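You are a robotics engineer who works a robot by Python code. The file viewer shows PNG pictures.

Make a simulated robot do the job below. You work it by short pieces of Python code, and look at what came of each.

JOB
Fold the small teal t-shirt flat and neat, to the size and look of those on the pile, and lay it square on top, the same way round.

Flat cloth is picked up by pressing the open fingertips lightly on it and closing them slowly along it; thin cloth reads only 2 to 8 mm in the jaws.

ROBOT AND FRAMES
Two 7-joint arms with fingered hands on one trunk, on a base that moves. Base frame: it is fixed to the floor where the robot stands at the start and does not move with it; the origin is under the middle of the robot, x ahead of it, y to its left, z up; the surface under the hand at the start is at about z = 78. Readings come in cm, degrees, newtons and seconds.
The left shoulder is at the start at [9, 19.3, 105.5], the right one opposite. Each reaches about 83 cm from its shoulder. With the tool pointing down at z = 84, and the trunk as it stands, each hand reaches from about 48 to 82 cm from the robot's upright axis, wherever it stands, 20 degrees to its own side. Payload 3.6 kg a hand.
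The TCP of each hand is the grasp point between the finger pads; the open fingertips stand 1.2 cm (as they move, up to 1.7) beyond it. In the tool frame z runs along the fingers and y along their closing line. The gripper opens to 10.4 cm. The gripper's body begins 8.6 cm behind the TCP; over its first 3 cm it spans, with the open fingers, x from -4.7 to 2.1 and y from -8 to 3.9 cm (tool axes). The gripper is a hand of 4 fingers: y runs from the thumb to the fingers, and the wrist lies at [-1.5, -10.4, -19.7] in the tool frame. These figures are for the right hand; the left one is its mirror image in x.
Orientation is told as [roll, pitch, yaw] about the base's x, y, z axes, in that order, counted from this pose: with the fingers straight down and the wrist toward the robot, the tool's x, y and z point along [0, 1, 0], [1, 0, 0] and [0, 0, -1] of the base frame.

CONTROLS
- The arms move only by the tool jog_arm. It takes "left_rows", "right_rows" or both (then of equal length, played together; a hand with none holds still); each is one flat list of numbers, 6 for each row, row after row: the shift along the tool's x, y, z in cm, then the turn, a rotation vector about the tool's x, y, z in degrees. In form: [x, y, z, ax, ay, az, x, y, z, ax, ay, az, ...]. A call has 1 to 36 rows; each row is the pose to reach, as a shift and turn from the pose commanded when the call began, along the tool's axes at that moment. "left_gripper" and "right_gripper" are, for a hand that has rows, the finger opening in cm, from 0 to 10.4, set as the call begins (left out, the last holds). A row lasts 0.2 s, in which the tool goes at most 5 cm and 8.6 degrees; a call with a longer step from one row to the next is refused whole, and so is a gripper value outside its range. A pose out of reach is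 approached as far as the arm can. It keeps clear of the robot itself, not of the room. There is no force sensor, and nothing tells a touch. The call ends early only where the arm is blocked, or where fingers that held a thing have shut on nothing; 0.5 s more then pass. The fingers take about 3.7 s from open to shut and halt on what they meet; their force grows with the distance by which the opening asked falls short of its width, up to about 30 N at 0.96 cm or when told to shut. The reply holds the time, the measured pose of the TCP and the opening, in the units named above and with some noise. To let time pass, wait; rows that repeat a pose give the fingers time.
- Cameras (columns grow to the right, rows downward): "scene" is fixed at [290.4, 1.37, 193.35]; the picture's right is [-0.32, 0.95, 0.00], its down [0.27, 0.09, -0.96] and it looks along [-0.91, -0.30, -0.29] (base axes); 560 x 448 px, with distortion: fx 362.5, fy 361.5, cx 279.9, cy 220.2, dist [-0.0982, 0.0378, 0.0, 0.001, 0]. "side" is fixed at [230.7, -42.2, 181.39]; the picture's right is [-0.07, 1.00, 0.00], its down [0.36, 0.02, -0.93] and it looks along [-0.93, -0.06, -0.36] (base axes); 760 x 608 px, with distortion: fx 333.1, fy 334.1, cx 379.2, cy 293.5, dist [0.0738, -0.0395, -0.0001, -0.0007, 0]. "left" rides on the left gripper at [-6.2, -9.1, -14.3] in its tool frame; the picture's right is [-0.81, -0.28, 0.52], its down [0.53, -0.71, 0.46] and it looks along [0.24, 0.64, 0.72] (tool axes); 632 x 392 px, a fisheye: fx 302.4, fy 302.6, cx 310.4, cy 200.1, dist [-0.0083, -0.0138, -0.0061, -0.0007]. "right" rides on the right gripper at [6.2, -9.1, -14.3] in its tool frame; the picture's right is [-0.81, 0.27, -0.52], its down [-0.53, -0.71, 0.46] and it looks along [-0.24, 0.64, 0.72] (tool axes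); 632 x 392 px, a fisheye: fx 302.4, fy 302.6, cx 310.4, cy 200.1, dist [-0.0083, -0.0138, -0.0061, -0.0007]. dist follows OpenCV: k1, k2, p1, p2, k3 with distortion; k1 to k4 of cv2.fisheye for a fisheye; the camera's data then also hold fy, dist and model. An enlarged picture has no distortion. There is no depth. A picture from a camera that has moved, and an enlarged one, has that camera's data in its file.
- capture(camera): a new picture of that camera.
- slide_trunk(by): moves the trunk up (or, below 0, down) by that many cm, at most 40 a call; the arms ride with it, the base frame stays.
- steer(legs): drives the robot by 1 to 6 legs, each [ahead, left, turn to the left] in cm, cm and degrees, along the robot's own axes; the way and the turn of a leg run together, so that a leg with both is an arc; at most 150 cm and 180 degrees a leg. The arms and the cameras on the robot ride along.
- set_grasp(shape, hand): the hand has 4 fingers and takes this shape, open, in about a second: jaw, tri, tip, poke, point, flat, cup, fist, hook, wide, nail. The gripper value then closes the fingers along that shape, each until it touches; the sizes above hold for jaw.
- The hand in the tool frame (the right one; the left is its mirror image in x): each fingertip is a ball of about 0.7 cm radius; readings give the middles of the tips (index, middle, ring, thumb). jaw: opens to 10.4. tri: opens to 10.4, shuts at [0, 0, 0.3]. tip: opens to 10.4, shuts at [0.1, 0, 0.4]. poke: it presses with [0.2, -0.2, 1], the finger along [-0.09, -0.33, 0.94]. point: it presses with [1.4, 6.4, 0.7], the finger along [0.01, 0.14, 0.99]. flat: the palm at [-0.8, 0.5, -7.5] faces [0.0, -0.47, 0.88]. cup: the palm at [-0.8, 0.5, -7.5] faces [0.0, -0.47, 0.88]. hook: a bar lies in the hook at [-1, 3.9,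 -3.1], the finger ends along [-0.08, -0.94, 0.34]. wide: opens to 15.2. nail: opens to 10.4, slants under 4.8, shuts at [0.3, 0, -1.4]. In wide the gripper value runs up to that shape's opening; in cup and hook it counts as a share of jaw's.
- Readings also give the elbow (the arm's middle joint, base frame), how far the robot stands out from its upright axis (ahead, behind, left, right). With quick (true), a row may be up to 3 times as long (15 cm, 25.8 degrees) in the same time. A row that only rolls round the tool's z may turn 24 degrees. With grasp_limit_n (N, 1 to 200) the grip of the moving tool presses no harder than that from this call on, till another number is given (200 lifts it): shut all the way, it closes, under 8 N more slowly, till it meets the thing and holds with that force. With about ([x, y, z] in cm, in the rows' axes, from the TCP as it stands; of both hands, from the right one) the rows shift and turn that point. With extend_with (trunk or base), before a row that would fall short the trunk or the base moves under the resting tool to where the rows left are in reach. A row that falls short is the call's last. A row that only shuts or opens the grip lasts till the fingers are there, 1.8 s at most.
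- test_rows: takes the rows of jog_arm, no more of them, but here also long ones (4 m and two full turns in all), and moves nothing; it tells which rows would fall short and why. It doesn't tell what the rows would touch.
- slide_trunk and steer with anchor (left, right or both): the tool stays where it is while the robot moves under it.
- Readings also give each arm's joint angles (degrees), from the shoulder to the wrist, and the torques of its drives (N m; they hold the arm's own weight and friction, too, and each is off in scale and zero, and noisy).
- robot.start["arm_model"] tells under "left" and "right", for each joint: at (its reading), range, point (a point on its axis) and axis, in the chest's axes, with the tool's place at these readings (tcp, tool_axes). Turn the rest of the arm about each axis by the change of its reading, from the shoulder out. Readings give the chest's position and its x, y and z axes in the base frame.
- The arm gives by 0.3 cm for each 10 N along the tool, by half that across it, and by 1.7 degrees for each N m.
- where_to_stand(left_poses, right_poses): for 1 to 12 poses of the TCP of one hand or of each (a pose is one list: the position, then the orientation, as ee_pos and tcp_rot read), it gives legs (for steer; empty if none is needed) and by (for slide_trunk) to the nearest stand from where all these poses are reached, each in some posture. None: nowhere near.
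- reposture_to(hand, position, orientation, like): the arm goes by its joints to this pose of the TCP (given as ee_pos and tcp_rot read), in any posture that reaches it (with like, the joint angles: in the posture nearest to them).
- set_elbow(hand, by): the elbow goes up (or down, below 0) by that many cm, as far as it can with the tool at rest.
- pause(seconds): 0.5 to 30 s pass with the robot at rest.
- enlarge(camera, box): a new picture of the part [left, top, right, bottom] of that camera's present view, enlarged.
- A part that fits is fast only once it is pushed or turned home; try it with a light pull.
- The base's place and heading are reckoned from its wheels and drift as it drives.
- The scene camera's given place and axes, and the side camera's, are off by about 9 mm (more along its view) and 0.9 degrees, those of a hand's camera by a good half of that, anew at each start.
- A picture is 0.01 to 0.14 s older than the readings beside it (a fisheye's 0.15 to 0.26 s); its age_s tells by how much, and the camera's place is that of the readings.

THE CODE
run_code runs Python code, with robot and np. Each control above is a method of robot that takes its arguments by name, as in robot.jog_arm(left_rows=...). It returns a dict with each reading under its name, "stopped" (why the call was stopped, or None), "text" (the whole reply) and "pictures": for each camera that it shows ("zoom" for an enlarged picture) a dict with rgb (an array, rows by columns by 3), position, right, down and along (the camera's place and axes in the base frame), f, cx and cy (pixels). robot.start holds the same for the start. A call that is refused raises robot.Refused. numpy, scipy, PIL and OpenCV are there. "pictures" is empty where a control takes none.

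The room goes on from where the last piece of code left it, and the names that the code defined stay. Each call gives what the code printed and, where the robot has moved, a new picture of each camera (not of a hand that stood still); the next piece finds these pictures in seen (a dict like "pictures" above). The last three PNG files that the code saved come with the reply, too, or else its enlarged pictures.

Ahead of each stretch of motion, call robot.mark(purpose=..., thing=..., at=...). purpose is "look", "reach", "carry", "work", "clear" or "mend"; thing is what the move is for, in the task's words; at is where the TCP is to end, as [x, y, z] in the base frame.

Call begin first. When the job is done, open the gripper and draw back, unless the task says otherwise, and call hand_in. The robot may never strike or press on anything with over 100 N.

Request:
begin()

```text
The code runs in /workdir/runs/start0.
time: 0.0
left_ee_pos: [39.2, 37.06, 100.63]
left_tcp_rot: [0.1, 0.0, -0.1]
left_gripper_width: 10.36
left_shape: jaw
left_fingertips: [[-0.67, 5.82, 0.34], [1.09, 5.92, 0.39], [2.76, 6.06, -0.02], [0.03, -5.83, 0.18]]
left_joint angles: [28.0, 78.8, 49.2, 128.5, 86.5, -98.6, 29.9]
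left_joint torques: [3.71, 8.9, 5.61, -0.98, -0.31, 0.75, 0.1]
left_elbow: [10.4, 50.3, 101.4]
right_ee_pos: [41.87, -3.65, 107.3]
right_tcp_rot: [0.0, 0.0, 0.0]
right_gripper_width: 10.36
right_shape: jaw
right_fingertips: [[0.55, 5.89, 0.34], [-1.15, 6.03, 0.41], [-2.77, 5.93, 0.01], [0.03, -5.85, 0.22]]
right_joint angles: [153.1, 31.1, -72.9, 122.1, -90.0, 104.6, -90.1]
right_joint torques: [11.92, 0.11, 5.93, -3.15, -0.67, -0.02, -0.11]
right_elbow: [33.4, -33.0, 119.4]
trunk travel left (down, up): [-28.3, 25.3]
robot x, y, heading: [-0.17, -0.09, 0.2]
stands out: [50.0, 29.0, 57.0, 40.0]
chest position: [7.32, -0.0, 106.61]
chest axes: [[0.8183, 0.0, -0.5749], [0.0, 1.0, 0.0], [0.5749, 0.0, 0.8183]]
at 0 s; pictures: scene, right, left, side
```

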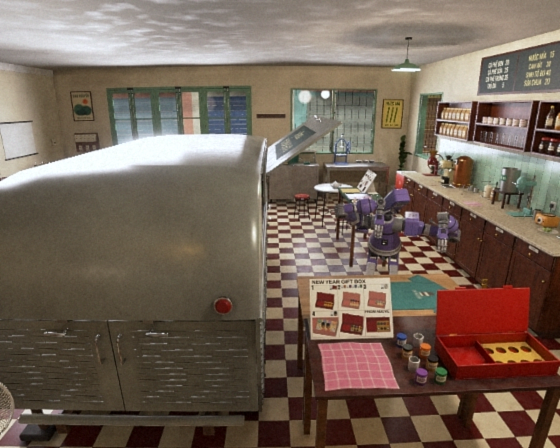

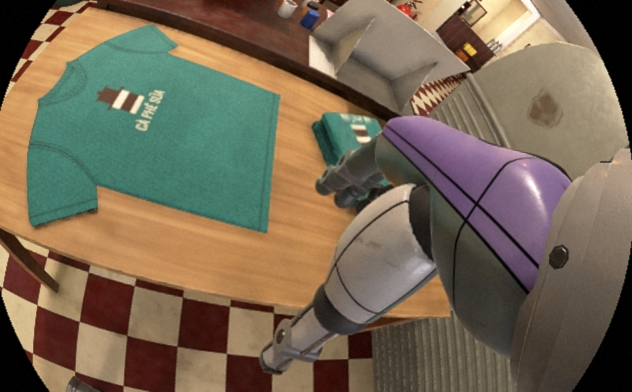

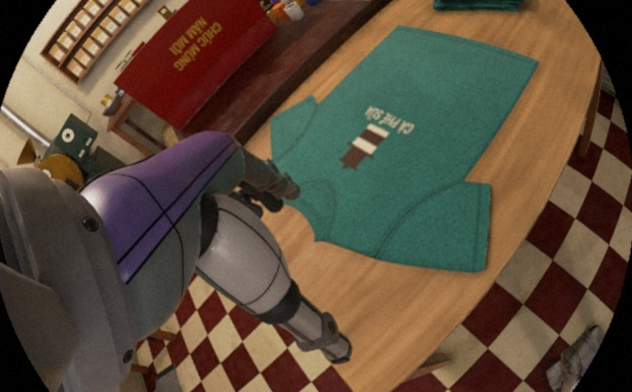

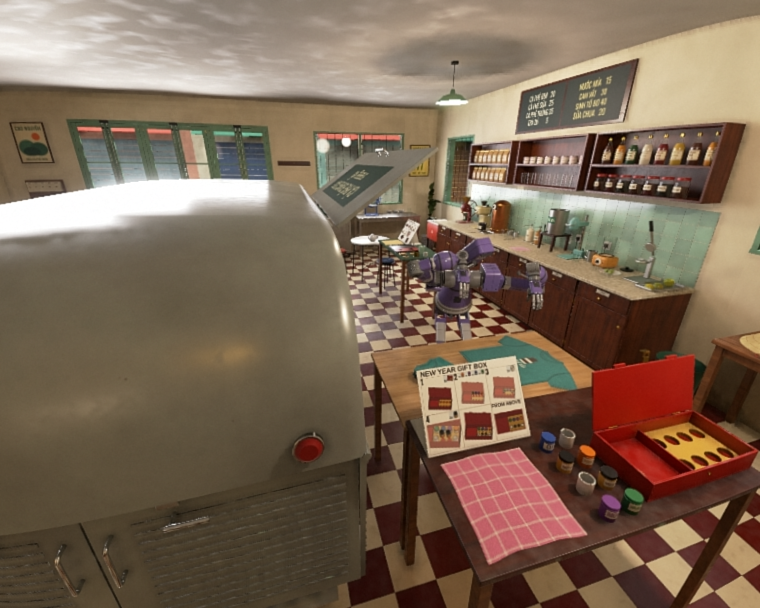

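```python
import json
print(robot.start.keys())
for k,v in robot.start['pictures'].items():
    print(k, {a:(b if a!='rgb' else b.shape) for a,b in v.items()})
print(json.dumps(robot.start['arm_model'])[:5000])
r=robot.enlarge(camera='side', box=[360,300,620,440])
r=robot.enlarge(camera='scene', box=[290,250,480,350])
r=robot.enlarge(camera='right', box=[280,80,420,220])
```

```text
dict_keys(['stopped', 'text', 'time', 'left_ee_pos', 'left_tcp_rot', 'left_gripper_width', 'left_shape', 'left_fingertips', 'left_joint angles', 'left_joint torques', 'left_elbow', 'right_ee_pos', 'right_tcp_rot', 'right_gripper_width', 'right_shape', 'right_fingertips', 'right_joint angles', 'right_joint torques', 'right_elbow', 'trunk travel left (down, up)', 'robot x, y, heading', 'stands out', 'chest position', 'chest axes', 'pictures', 'arm_model'])
scene {'position': array([290.4 ,   1.37, 193.35]), 'right': array([-0.3157,  0.9488,  0.    ]), 'down': array([ 0.2742,  0.0912, -0.9573]), 'along': array([-0.9084, -0.3023, -0.2889]), 'f': 362.5, 'cx': 279.9, 'cy': 220.2, 'fy': 361.5, 'dist': array([-0.0982,  0.0378,  0.    ,  0.001 ,  0.    ]), 'model': 'radial', 'age_s': 0.08, 'rgb': (448, 560, 3)}
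right {'position': array([ 32.74,   2.61, 121.64]), 'right': array([ 0.2759, -0.81  ,  0.5174]), 'down': array([-0.7123, -0.5337, -0.4558]), 'along': array([ 0.6454, -0.2428, -0.7243]), 'f': 302.4, 'cx': 310.4, 'cy': 200.1, 'fy': 302.6, 'dist': array([-0.0083, -0.0138, -0.0061, -0.0007]), 'model': 'fisheye', 'age_s': 0.19, 'rgb': (392, 632, 3)}
left {'position': array([ 30.07,  30.83, 114.94]), 'right': array([-0.2749, -0.809 , -0.5197]), 'down': array([-0.7129,  0.5341, -0.4543]), 'along': array([ 0.6451,  0.2456, -0.7236]), 'f': 302.4, 'cx': 310.4, 'cy': 200.1, 'fy': 302.6, 'dist': array([-0.0083, -0.0138, -0.0061, -0.0007]), 'model': 'fisheye', 'age_s': 0.161, 'rgb': (392, 632, 3)}
side {'position': array([230.7 , -42.2 , 181.39]), 'right': array([-0.0677,  0.9977,  0.    ]), 'down': array([ 0.3557,  0.0241, -0.9343]), 'along': array([-0.9322, -0.0632, -0.3565]), 'f': 333.1, 'cx': 379.2, 'cy': 293.5, 'fy': 334.1, 'dist': array([ 0.0738, -0.0395, -0.0001, -0.0007,  0.    ]), 'model': 'radial', 'age_s': 0.07, 'rgb': (608, 760, 3)}
{"left": {"at": [27.97, 78.79, 49.25, 128.49, 86.48, -98.56, 29.88], "range": [[-66.0, 170.0], [-23.0, 147.0], [-147.0, 147.0], [2.0, 144.0], [-164.0, 164.0], [-115.0, 115.0], [-172.0, 172.0]], "point": [[2.0, 12.46, 0.0], [2.0, 19.26, 0.0], [2.85, 28.44, -1.61], [5.51, 50.3, -2.55], [7.25, 48.24, 6.73], [9.64, 38.54, 23.58], [14.87, 38.54, 21.89]], "axis": [[0.0, -1.0, 0.0], [0.8832, 0.0, 0.469], [-0.0912, -0.9809, 0.1717], [0.9694, -0.1269, -0.2103], [-0.1218, 0.4952, -0.8602], [-0.1533, -0.8656, -0.4767], [-0.9516, -0.0007, 0.3073]], "slides": [false, false, false, false, false, false, false], "tcp": [29.52, 37.06, 13.44], "tool_axes": [[0.0003, 1.0, 0.003], [0.8181, -0.0019, 0.575], [0.5751, 0.0023, -0.8181]]}, "right": {"at": [153.1, 31.12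, -72.89, 122.15, -90.01, 104.62, -90.14], "range": [[-66.0, 170.0], [-23.0, 147.0], [-147.0, 147.0], [2.0, 144.0], [-164.0, 164.0], [-115.0, 115.0], [-172.0, 172.0]], "point": [[2.0, -12.46, 0.0], [2.0, -19.26, 0.0], [5.63, -24.1, 7.15], [13.97, -33.0, 25.49], [12.67, -24.09, 29.0], [7.99, -5.14, 30.56], [13.22, -5.14, 28.87]], "axis": [[0.0, -1.0, 0.0], [0.8918, 0.0, -0.4525], [0.3874, -0.5168, 0.7634], [-0.9211, -0.2518, 0.2969], [-0.2389, 0.9678, 0.0795], [-0.3072, 0.0023, -0.9516], [0.9516, -0.0006, -0.3072]], "slides": [false, false, false, false, false, false, false], "tcp": [27.88, -3.65, 20.43], "tool_axes": [[0.0005, 1.0, -0.0002], [0.8181, -0.0003, 0.5751], [0.5751, -0.0005, -0.8181]]}}
at 0 s; pictures: 002_zoom.png, 003_zoom.png, 004_zoom.png
```

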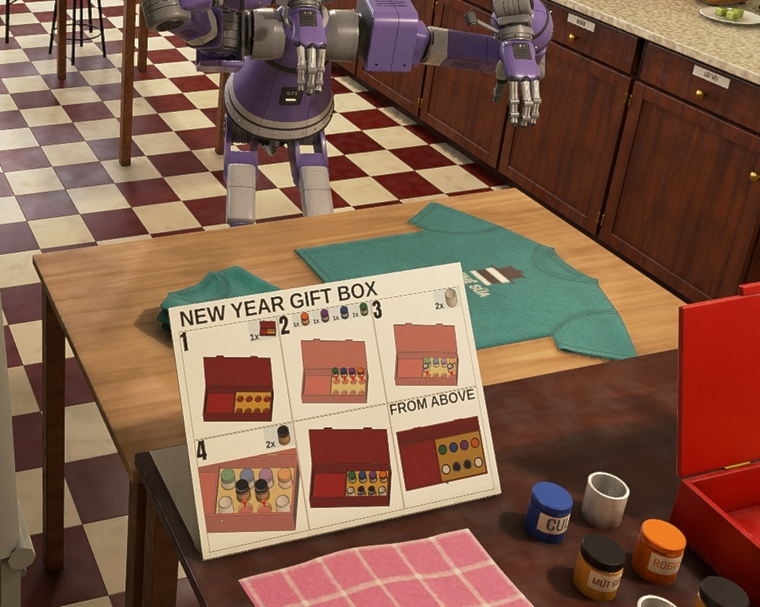

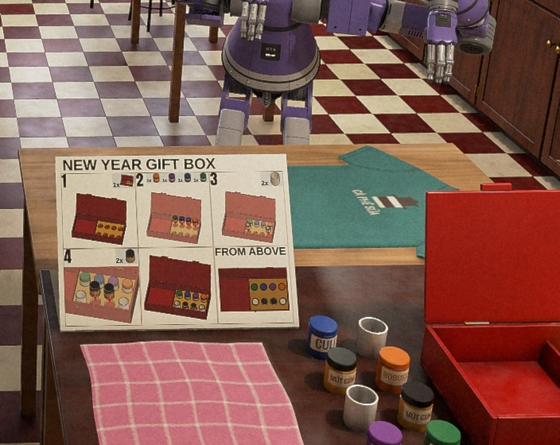

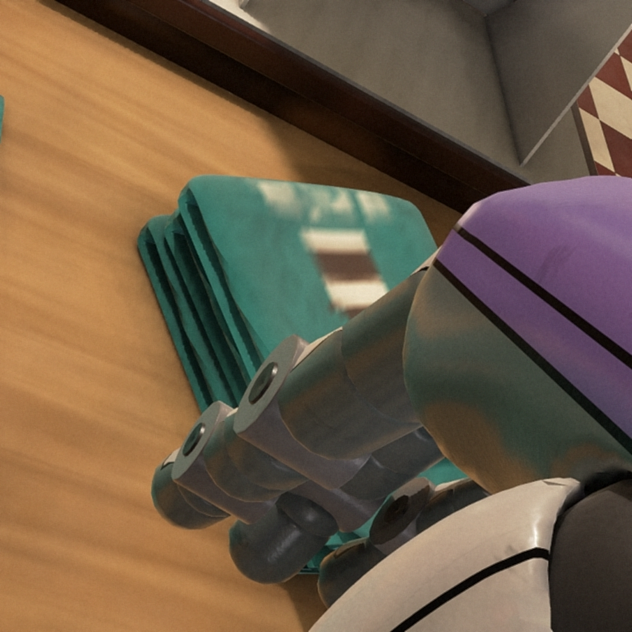

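```python
import cv2
from PIL import Image, ImageDraw
from scipy.spatial.transform import Rotation as Rot
def proj(c,P):
    P=np.asarray(P,float); d=P-np.array(c['position'])
    x=d@np.array(c['right']); y=d@np.array(c['down']); z=d@np.array(c['along'])
    m=c.get('model'); fy=c.get('fy',c['f'])
    if m=='fisheye':
        r=np.hypot(x,y); th=np.arctan2(r,z); k=c['dist']
        td=th*(1+k[0]*th**2+k[1]*th**4+k[2]*th**6+k[3]*th**8)
        s=td/np.maximum(r,1e-9); u=x*s; v=y*s
        bad=th>1.25
    else:
        zz=np.where(z>1e-3,z,1e-3)
        a=x/zz;b=y/zz; bad=z<1e-3
        if m=='radial':
            k=c['dist']; r2=a*a+b*b; g=1+k[0]*r2+k[1]*r2**2+k[4]*r2**3
            u=a*g+2*k[2]*a*b+k[3]*(r2+2*a*a); v=b*g+k[2]*(r2+2*b*b)+2*k[3]*a*b
            bad=bad|(r2>3)
        else: u=a;v=b
    U=c['cx']+c['f']*u; V=c['cy']+fy*v
    U=np.where(bad,-1e4,U)
    return np.stack([U,V],-1)
def ray(c,uv):
    u=(uv[0]-c['cx'])/c['f']; v=(uv[1]-c['cy'])/c.get('fy',c['f'])
    m=c.get('model')
    if m=='fisheye':
        td=np.hypot(u,v); th=td;k=c['dist']
        for i in range(30): th=td/(1+k[0]*th**2+k[1]*th**4+k[2]*th**6+k[3]*th**8)
        d=np.array([u/td*np.sin(th),v/td*np.sin(th),np.cos(th)])
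    elif m=='radial':
        p=cv2.undistortPoints(np.array([[[u,v]]],float),np.eye(3),np.array(c['dist'],float))[0,0]
        d=np.array([p[0],p[1],1])
    else: d=np.array([u,v,1])
    w=d[0]*np.array(c['right'])+d[1]*np.array(c['down'])+d[2]*np.array(c['along'])
    return w/np.linalg.norm(w)
def onz(c,uv,z=78):
    w=ray(c,uv);p=np.array(c['position']); return p+w*(z-p[2])/w[2]
def tri(obs):
    A=np.zeros((3,3));b=np.zeros(3)
    for c,uv in obs:
        w=ray(c,uv);M=np.eye(3)-np.outer(w,w);A+=M;b+=M@np.array(c['position'])
    P=np.linalg.solve(A,b)
    return P,[round(float(np.linalg.norm(np.cross(P-np.array(c['position']),ray(c,uv)))),2) for c,uv in obs]
def ortho(c,name=None,xr=(25,105),yr=(-55,65),z=78,s=9,grid=10):
    xs=np.arange(xr[1],xr[0],-1/s); ys=np.arange(yr[1],yr[0],-1/s)
    X,Y=np.meshgrid(xs,ys,indexing='ij')
    uv=proj(c,np.stack([X,Y,np.full_like(X,z)],-1)).astype(np.float32)
    im=cv2.remap(np.ascontiguousarray(c['rgb']),uv[...,0],uv[...,1],cv2.INTER_CUBIC)
    if name:
        I=Image.fromarray(im);D=ImageDraw.Draw(I,'RGBA')
        for x in range(int(np.ceil(xr[0]/grid))*grid,int(xr[1])+1,grid):
            D.line([(0,(xr[1]-x)*s),(I.width,(xr[1]-x)*s)],fill=(255,255,255,70));D.text((2,(xr[1]-x)*s),str(x),fill=(255,255,0))
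        for y in range(int(np.ceil(yr[0]/grid))*grid,int(yr[1])+1,grid):
            D.line([((yr[1]-y)*s,0),((yr[1]-y)*s,I.height)],fill=(255,255,255,70));D.text(((yr[1]-y)*s+2,2),str(y),fill=(255,255,0))
        I.save(name)
    return im
S0=robot.start['pictures']
ortho(S0['right'],'o_r.png');ortho(S0['left'],'o_l.png');
zs=robot.enlarge(camera='side', box=[360,300,620,440])['pictures']['zoom']
ortho(zs,'o_s.png');
print({a:b for a,b in zs.items() if a!='rgb'})
```

```text
{'position': array([230.7 , -42.2 , 181.39]), 'right': array([-0.0677,  0.9977,  0.    ]), 'down': array([ 0.3557,  0.0241, -0.9343]), 'along': array([-0.9322, -0.0632, -0.3565]), 'f': 996.4, 'cx': 57.4, 'cy': 77.9, 'age_s': 0.07}
at 0 s; pictures: o_r.png, o_l.png, o_s.png
```

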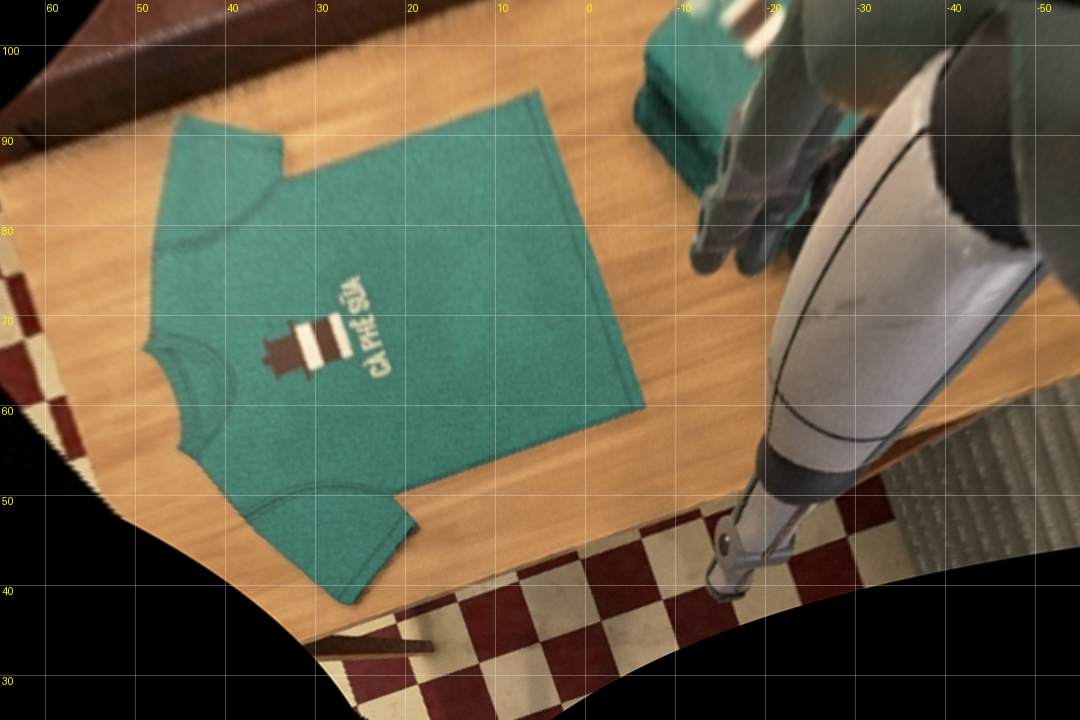

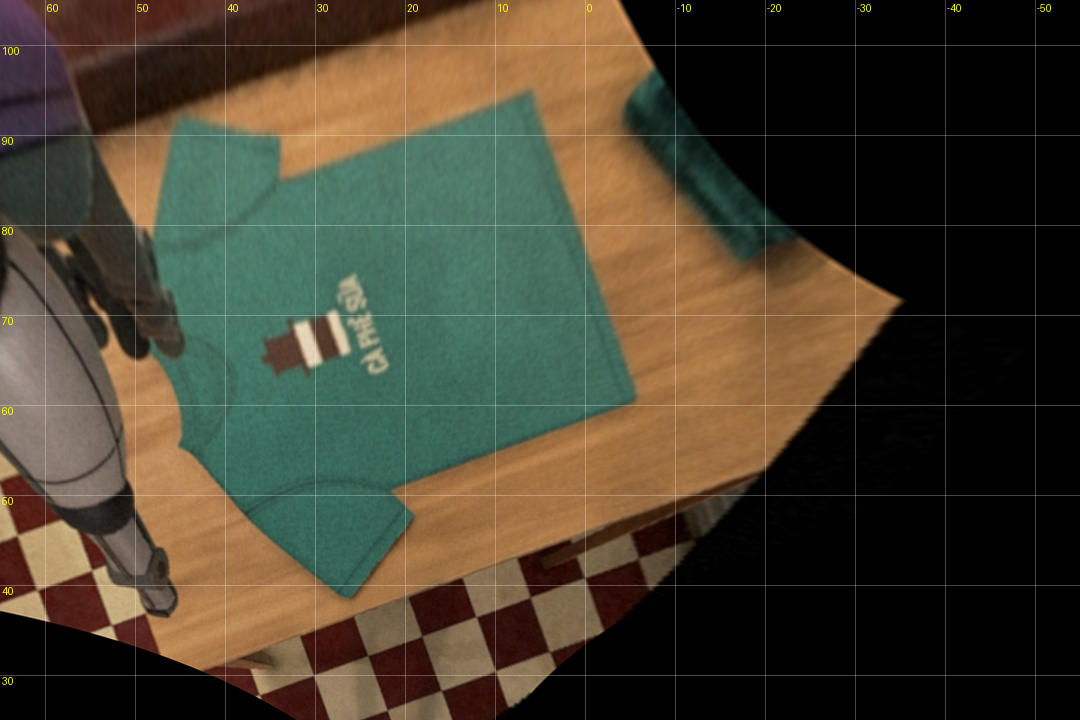

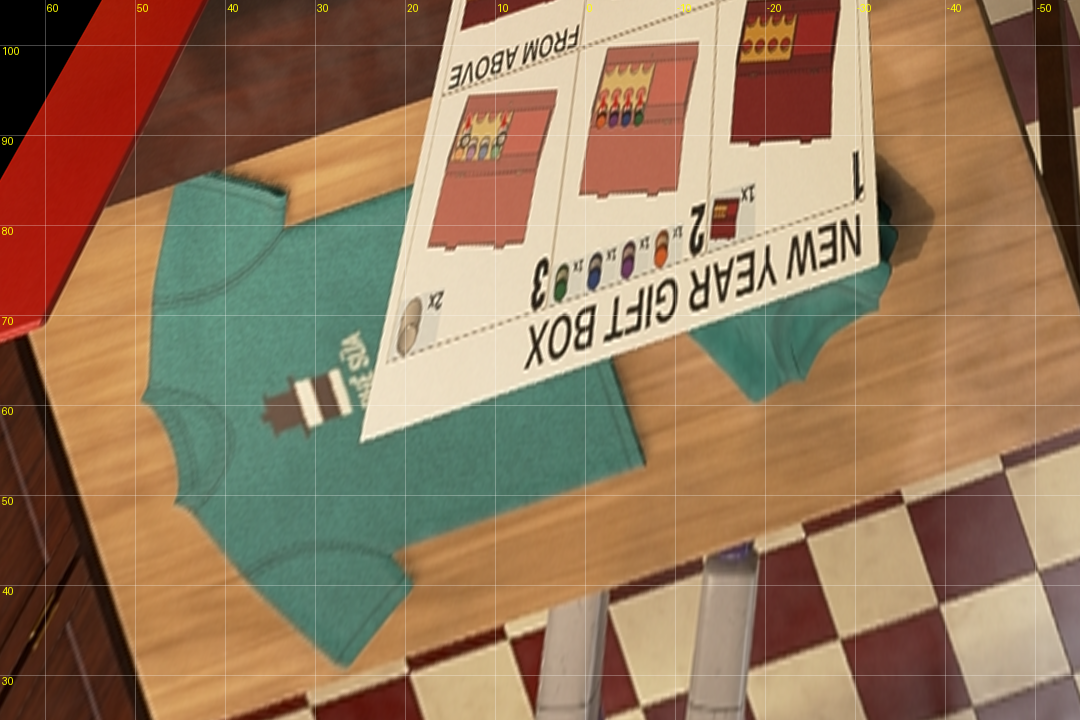

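```python
zs2=robot.enlarge(camera='side', box=[405,345,475,395])['pictures']['zoom']
zl=robot.enlarge(camera='left', box=[420,0,540,60])['pictures']['zoom']
zr=robot.enlarge(camera='right', box=[300,100,400,220])['pictures']['zoom']
```

```text
at 0 s; pictures: 006_zoom.png, 007_zoom.png, 008_zoom.png
```

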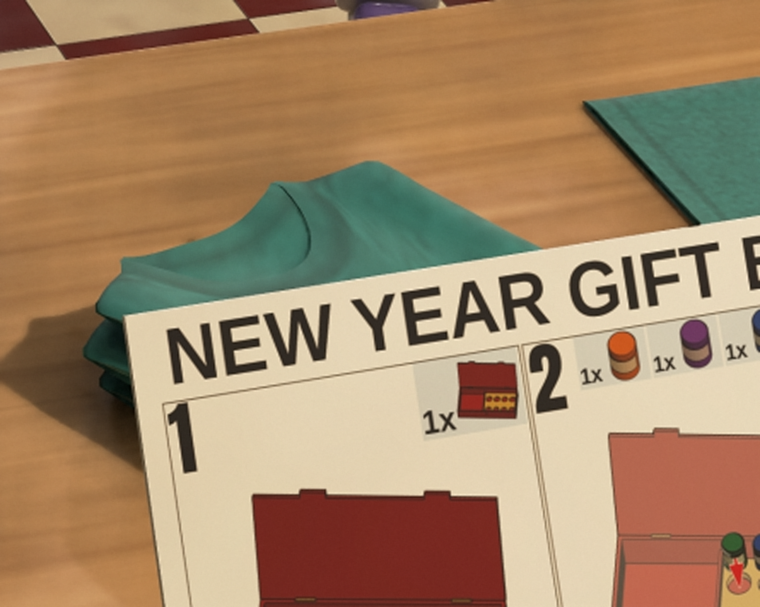

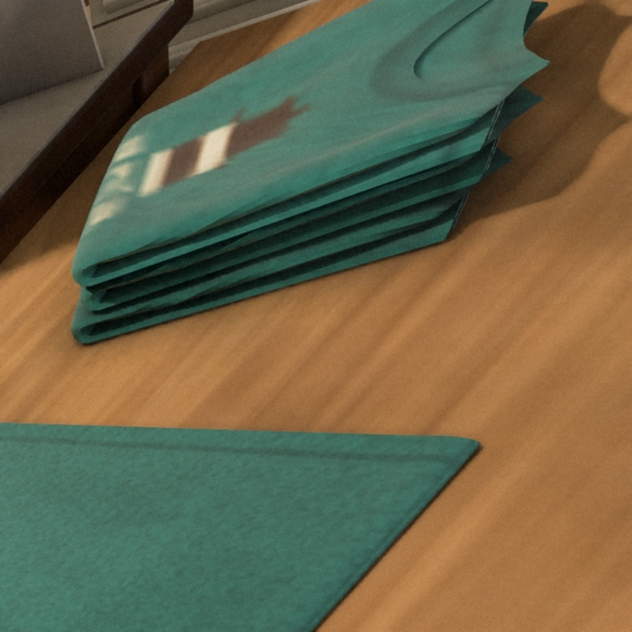

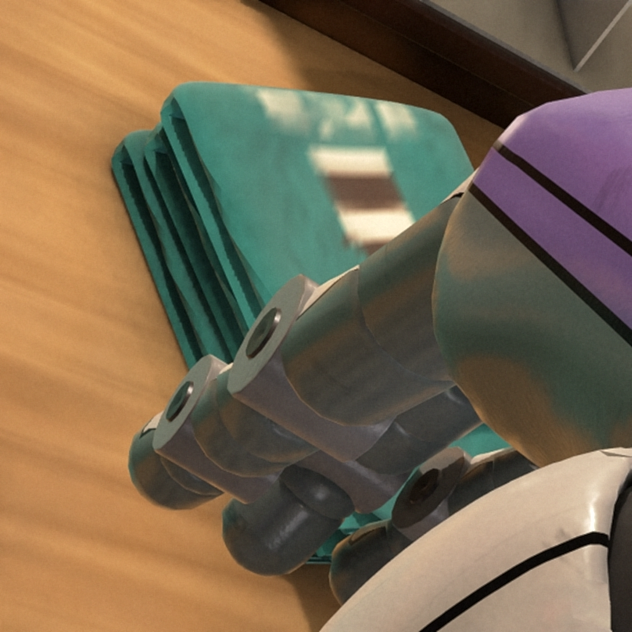

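```python
for z in (zl,zr): print({a:b for a,b in z.items() if a!='rgb'})
zl2=robot.enlarge(camera='left', box=[420,0,560,20])['pictures']['zoom']
print({a:b for a,b in zl2.items() if a!='rgb'})
print('bottom corner',tri([(zl,(80,343)),(zr,(113,168))]))
print('top corner',tri([(zl,(75,270)),(zr,(172,92))]))
print('print', tri([(zl,(141,195)),(zr,(309,146))]), tri([(zl,(152,153)),(zr,(385,150))]))
print(onz(zl,(80,343)),onz(zl,(447,241)),onz(zl,(481,442)), onz(zr,(113,168)))
ortho(zl2,'o_l.png',xr=(65,110),yr=(-45,0),z=83.5,s=18,grid=5);
ortho(zr,'o_r.png',xr=(65,110),yr=(-45,0),z=83.5,s=18,grid=5);
Image.fromarray(zl2['rgb']).save('zl2.png')
```

```text
{'position': array([ 30.07,  30.83, 114.94]), 'right': array([-0.2749, -0.809 , -0.5197]), 'down': array([-0.7129,  0.5341, -0.4543]), 'along': array([ 0.6451,  0.2456, -0.7236]), 'f': 719.6, 'cx': -297.5, 'cy': 910.6, 'age_s': 0.161}
{'position': array([ 32.74,   2.61, 121.64]), 'right': array([ 0.2759, -0.81  ,  0.5174]), 'down': array([-0.7123, -0.5337, -0.4558]), 'along': array([ 0.6454, -0.2428, -0.7243]), 'f': 1493.8, 'cx': 105.0, 'cy': 530.4, 'age_s': 0.19}
{'position': array([ 30.07,  30.83, 114.94]), 'right': array([-0.2749, -0.809 , -0.5197]), 'down': array([-0.7129,  0.5341, -0.4543]), 'along': array([ 0.6451,  0.2456, -0.7236]), 'f': 567.0, 'cx': -249.9, 'cy': 874.0, 'age_s': 0.161}
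bottom corner (array([95.42478491, -6.26663471, 75.33865129]), [0.35, 0.35])
top corner (array([94.58866013, -6.06882859, 81.37526444]), [0.19, 0.19])
print (array([ 97.8315326 , -13.62654103,  81.33674506]), [0.01, 0.01]) (array([102.58777728, -17.92665182,  81.08404858]), [0.08, 0.08])
[91.63936524 -3.92031648 78.        ] [ 75.18188291 -17.1157344   78.        ] [60.36587872 -5.64062872 78.        ] [91.28970987 -5.79447292 78.        ]
at 0 s; pictures: o_l.png, o_r.png, zl2.png
```

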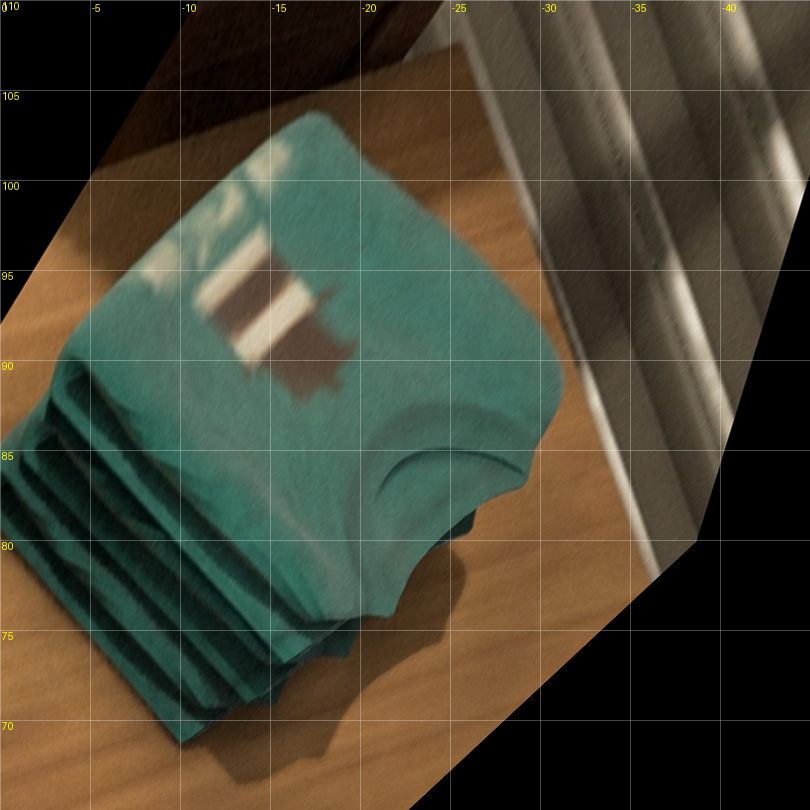

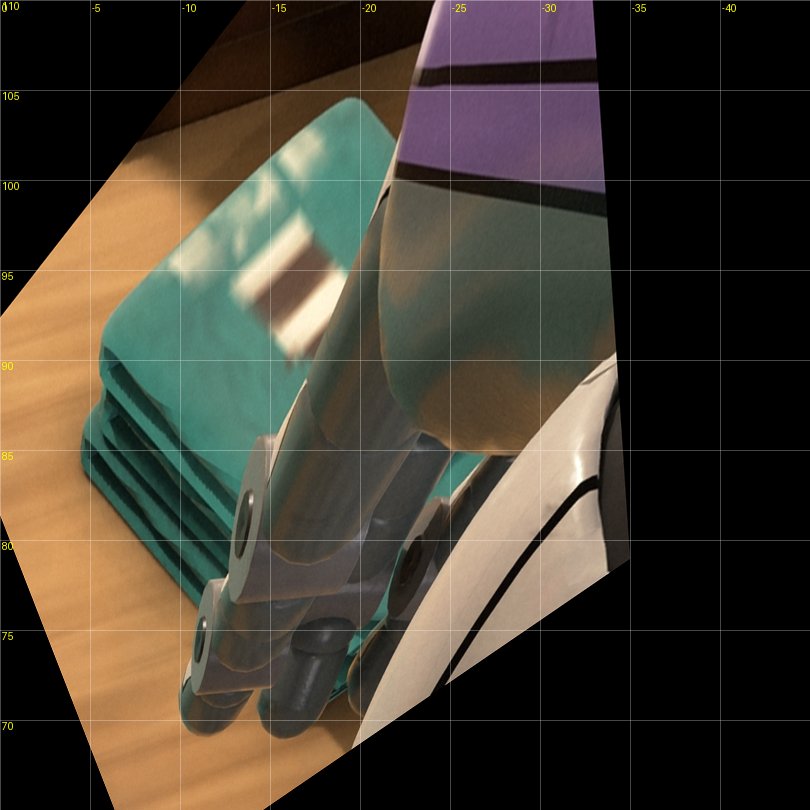

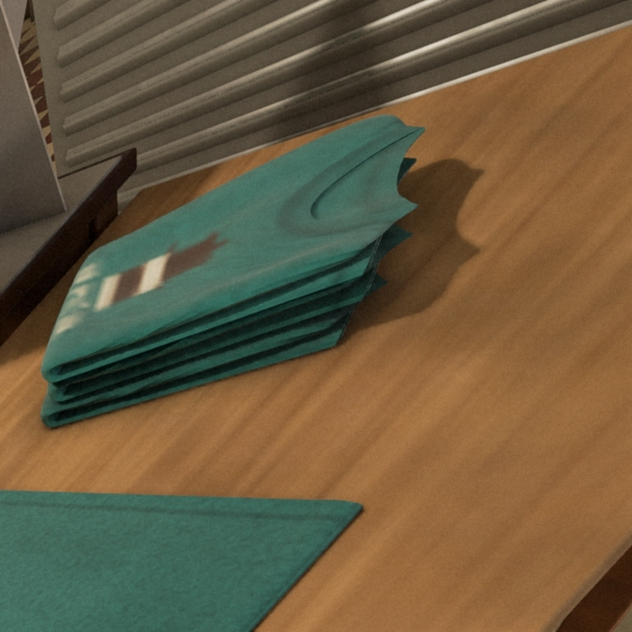

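```python
def zoom_at(cam,c,P,half):
    uv=proj(c,np.array(P,float)); H,W=c['rgb'].shape[:2]
    b=[uv[0]-half,uv[1]-half,uv[0]+half,uv[1]+half]
    b=[int(max(0,min(W-8,b[0]))),int(max(0,min(H-8,b[1]))),int(max(8,min(W,b[2]))),int(max(8,min(H,b[3])))]
    return robot.enlarge(camera=cam,box=b)['pictures']['zoom']
# table-aligned frame: a = away from robot, b = to the left
TH=np.radians(18.7)
EA=np.array([np.cos(TH),np.sin(TH),0]);EB=np.array([-np.sin(TH),np.cos(TH),0]);EZ=np.array([0,0,1.])
def W(a,b,z=78): return a*EA+b*EB+z*EZ
def AB(P): P=np.asarray(P); return np.array([P@EA,P@EB,P[...,2]]).T
def ortho2(cs,name=None,ar=(35,110),br=(-65,45),z=78,s=10,grid=5,pts=None,lines=None):
    if isinstance(cs,dict): cs=[cs]
    A,B=np.meshgrid(np.arange(ar[1],ar[0],-1/s),np.arange(br[1],br[0],-1/s),indexing='ij')
    P=A[...,None]*EA+B[...,None]*EB+z*EZ
    im=np.zeros(A.shape+(3,),np.uint8)
    for c in cs:
        uv=proj(c,P).astype(np.float32);H,Wd=c['rgb'].shape[:2]
        ok=(uv[...,0]>1)&(uv[...,0]<Wd-2)&(uv[...,1]>1)&(uv[...,1]<H-2)
        t=cv2.remap(np.ascontiguousarray(c['rgb']),uv[...,0],uv[...,1],cv2.INTER_CUBIC)
        im[ok]=t[ok]
    if name:
        I=Image.fromarray(im);D=ImageDraw.Draw(I,'RGBA')
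        for x in range(int(np.ceil(ar[0]/grid))*grid,int(ar[1])+1,grid):
            D.line([(0,(ar[1]-x)*s),(I.width,(ar[1]-x)*s)],fill=(255,255,255,70 if x%10==0 else 35));D.text((2,(ar[1]-x)*s),str(x),fill=(255,255,0))
        for y in range(int(np.ceil(br[0]/grid))*grid,int(br[1])+1,grid):
            D.line([((br[1]-y)*s,0),((br[1]-y)*s,I.height)],fill=(255,255,255,70 if y%10==0 else 35));D.text(((br[1]-y)*s+2,2),str(y),fill=(255,255,0))
        for p in (pts or []):
            u,v=(br[1]-p[1])*s,(ar[1]-p[0])*s; D.ellipse([u-3,v-3,u+3,v+3],outline=(255,0,0,255))
        for L in (lines or []):
            D.line([((br[1]-p[1])*s,(ar[1]-p[0])*s) for p in L],fill=(255,0,255,200))
        I.save(name)
    return im
ZR=[zoom_at('right',S0['right'],W(a,b),55) for a,b in [(55,15),(55,-15),(90,15),(90,-15),(73,15),(73,-15),(73,0)]]
ZL=[zoom_at('left',S0['left'],W(a,b),65) for a,b in [(55,15),(55,-15),(90,15),(90,-15),(73,15),(73,-15),(73,0)]]
ortho2([S0['right']]+ZR,'o_r.png',br=(-45,45),s=12);ortho2([S0['left'],zl2]+ZL,'o_l.png',br=(-75,45),s=10);
zb=robot.enlarge(camera='side', box=[390,220,560,390])['pictures']['zoom']
Image.fromarray(zb['rgb']).save('zb.png')
```

```text
at 0 s; pictures: o_r.png, o_l.png, zb.png
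```

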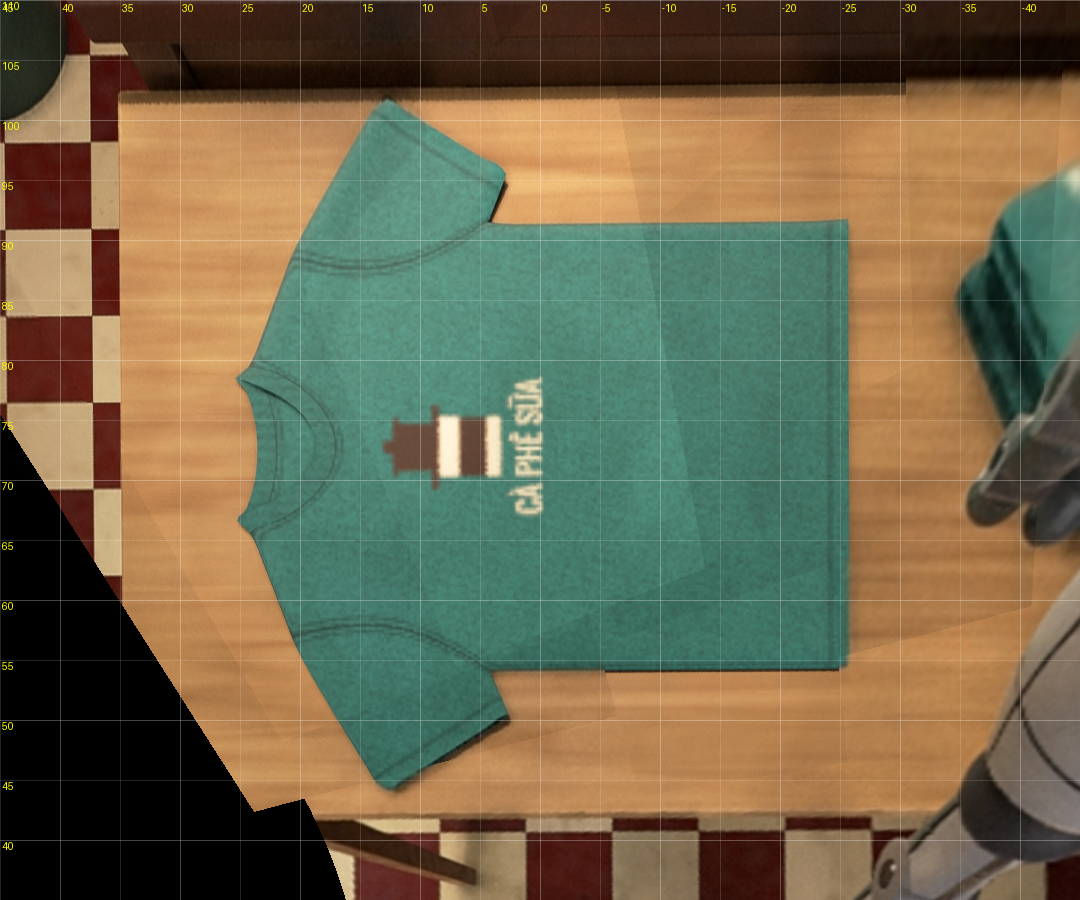

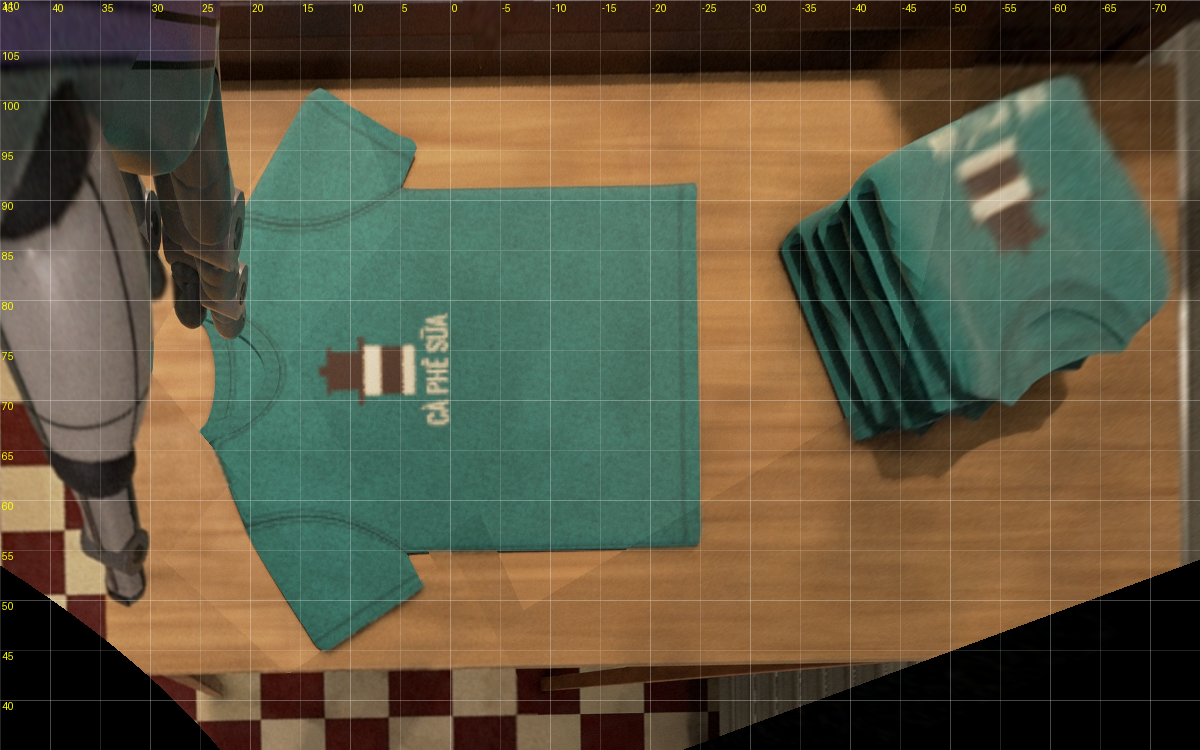

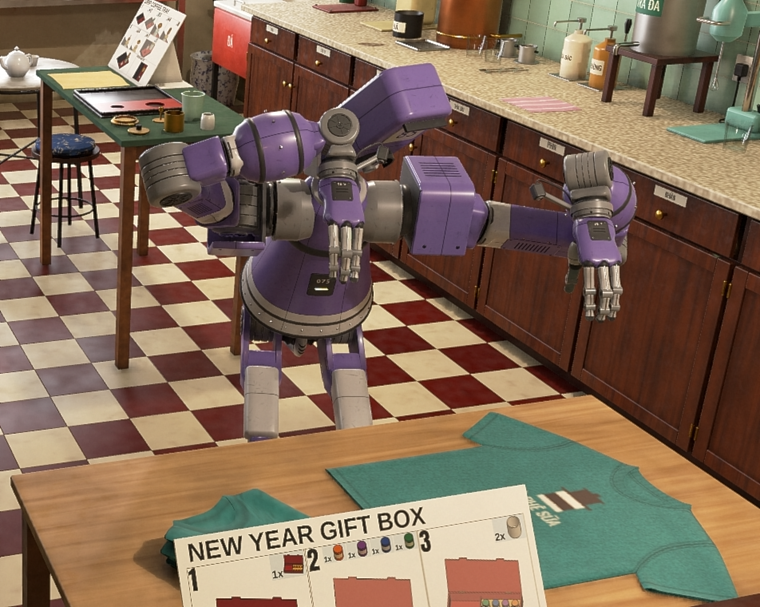

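```python
R0=np.array([[0,1,0],[1,0,0],[0,0,-1.]]).T
def Rrpy(r): return Rot.from_euler('xyz',r,degrees=True).as_matrix()@R0
def rpy(R): return Rot.from_matrix(R@R0.T).as_euler('xyz',degrees=True)
def Rt(yaw=0,tilt=0,roll=0):
    # yaw relative to table normal; tilt>0: fingers point forward; roll about the forward axis
    return Rot.from_euler('xyz',[roll,-tilt,yaw+np.degrees(TH)],degrees=True).as_matrix()@R0
def pose(a,b,z,yaw=0,tilt=0,roll=0): return list(np.round(W(a,b,z),2))+list(np.round(rpy(Rt(yaw,tilt,roll)),2))
def fl(L): return [[float(x) for x in p] for p in L]
Lp=[pose(82.6,20.3,79),pose(92,20.3,121,0,45),pose(53,20.3,80,0,20),pose(89,12,79)]
Rp=[pose(82.6,-22.5,79),pose(92,-22.5,121,0,45),pose(53,-22.5,80,0,20),pose(79,-23,79)]
r=robot.where_to_stand(left_poses=fl(Lp),right_poses=fl(Rp)); print(r['text'])
AM=robot.start['arm_model']
def fk(h,q,allp=False):
    m=AM[h];R=np.eye(3);t=np.zeros(3);P=[];AX=[]
    for i in range(7):
        ax=np.array(m['axis'][i]);ax=ax/np.linalg.norm(ax);p=np.array(m['point'][i])
        P.append(R@p+t);AX.append(R@ax)
        Ri=Rot.from_rotvec(ax*np.radians(q[i]-m['at'][i])).as_matrix()
        t=t+R@(p-Ri@p);R=R@Ri
    return R@np.array(m['tcp'])+t,R@np.array(m['tool_axes']).T,np.array(P),np.array(AX)
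def ik(h,p,R,q0,it=80,qp=None):
    q=np.array(q0,float);rg=np.array(AM[h]['range'])
    for k in range(it):
        pc,Rc,P,AX=fk(h,q)
        e=np.r_[p-pc,20*Rot.from_matrix(R@Rc.T).as_rotvec()]
        J=np.vstack([np.cross(AX,pc-P).T,20*AX.T])
        Jp=J.T@np.linalg.inv(J@J.T+1*np.eye(6))
        mid=rg.mean(1);hw=(rg[:,1]-rg[:,0])/2
        g=-((q-mid)/hw)**5*0.15 if k<it-15 else np.zeros(7)
        dq=Jp@e+(np.eye(7)-Jp@J)@g
        dq*=min(1,0.3/max(1e-9,np.abs(dq).max()))
        q=np.clip(q+np.degrees(dq),rg[:,0]+2,rg[:,1]-2)
    return q,np.linalg.norm(e)
CH0=np.array([7.32,0,106.61]);CA0=np.array(robot.start['chest axes']).T
def check(h,ps,stand,dz=0):
    a,b,hd=stand;Rz=Rot.from_euler('z',hd+np.degrees(TH),degrees=True).as_matrix();o=W(a,b,0)
    C=Rz@CA0;c=o+Rz@(CH0+[0,0,dz]);q=[60,60,60,110,85,-80,40] if h=='left' else [60,60,-60,110,-85,80,-40]
    for p in ps:
        q,e=ik(h,C.T@(np.array(p[:3])-c),C.T@Rrpy(p[3:]),q)
        P=fk(h,q)[2]@C.T+c
        print(h,np.round(AB(np.array(p[:3]))),np.round(q),'err %.1f'%e,'elbow',np.round(AB(P[3])),'wrist',np.round(AB(P[5])))
for st in [(8,-1,0),(14,-1,0)]:
    print(st);check('left',Lp,st);check('right',Rp,st)
```

```text
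legs: [[30.0, -7.5, 0.0]]
by: 10.0
(8, -1, 0)
left [83. 20. 79.] [ 99.  23. -44.  56.  38. -67.  20.] err 0.0 elbow [44. 29. 94.] wrist [72. 22. 99.]
left [ 92.  20. 121.] [131.  15. -34.  41.  27. -48.  13.] err 0.0 elbow [ 47.  25. 111.] wrist [ 71.  22. 128.]
left [53. 20. 80.] [ 39.  64. -26. 142.   8. -73.  64.] err 4.9 elbow [20. 46. 91.] wrist [38. 23. 93.]
left [89. 12. 79.] [113.   4. -59.  21.  46. -53.  18.] err 1.9 elbow [ 48.  18. 100.] wrist [76. 13. 98.]
right [ 83. -22.  79.] [ 121.   31.  -96.   56. -108.   49. -146.] err 0.0 elbow [ 45. -34. 103.] wrist [ 72. -24.  99.]
right [ 92. -23. 121.] [ 149.   23.  -93.   41. -115.   34. -147.] err 0.0 elbow [ 44. -30. 117.] wrist [ 71. -24. 128.]
right [ 53. -23.  80.] [  83.   78.  -76.  142. -162.   71.  -94.] err 7.2 elbow [ 25. -50. 100.] wrist [ 39. -26.  94.]
right [ 79. -23.  79.] [ 121.   39.  -96.   71. -115.   51. -137.] err 0.0 elbow [ 43. -37. 103.] wrist [ 69. -25.  99.]
(14, -1, 0)
left [83. 20. 79.] [ 92.  34. -47.  80.  40. -73.  31.] err 0.0 elbow [47. 34. 92.] wrist [72. 22. 99.]
left [ 92.  20. 121.] [124.  25. -36.  69.  27. -62.  23.] err 0.0 elbow [ 52.  30. 107.] wrist [ 71.  22. 128.]
left [53. 20. 80.] [ 23.  89. -25. 142.  -5. -72.  91.] err 16.5 elbow [ 25.  49. 103.] wrist [41. 28. 91.]
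left [89. 12. 79.] [102.  15. -49.  54.  34. -68.  28.] err 0.0 elbow [52. 24. 95.] wrist [79. 14. 99.]
right [ 83. -22.  79.] [ 120.   42.  -95.   80. -119.   54. -131.] err 0.0 elbow [ 48. -39. 103.] wrist [ 72. -24.  99.]
right [ 92. -23. 121.] [ 147.   37.  -84.   69. -131.   47. -134.] err 0.0 elbow [ 48. -37. 116.] wrist [ 71. -24. 128.]
right [ 53. -23.  80.] [  84.   90.  -87.  142. -162.   76.  -83.] err 20.5 elbow [ 25. -51. 103.] wrist [ 41. -30.  91.]
right [ 79. -23.  79.] [ 118.   49.  -93.   91. -124.   57. -127.] err 0.0 elbow [ 46. -42. 103.] wrist [ 69. -25.  99.]
at 0 s; pictures: scene, side
```

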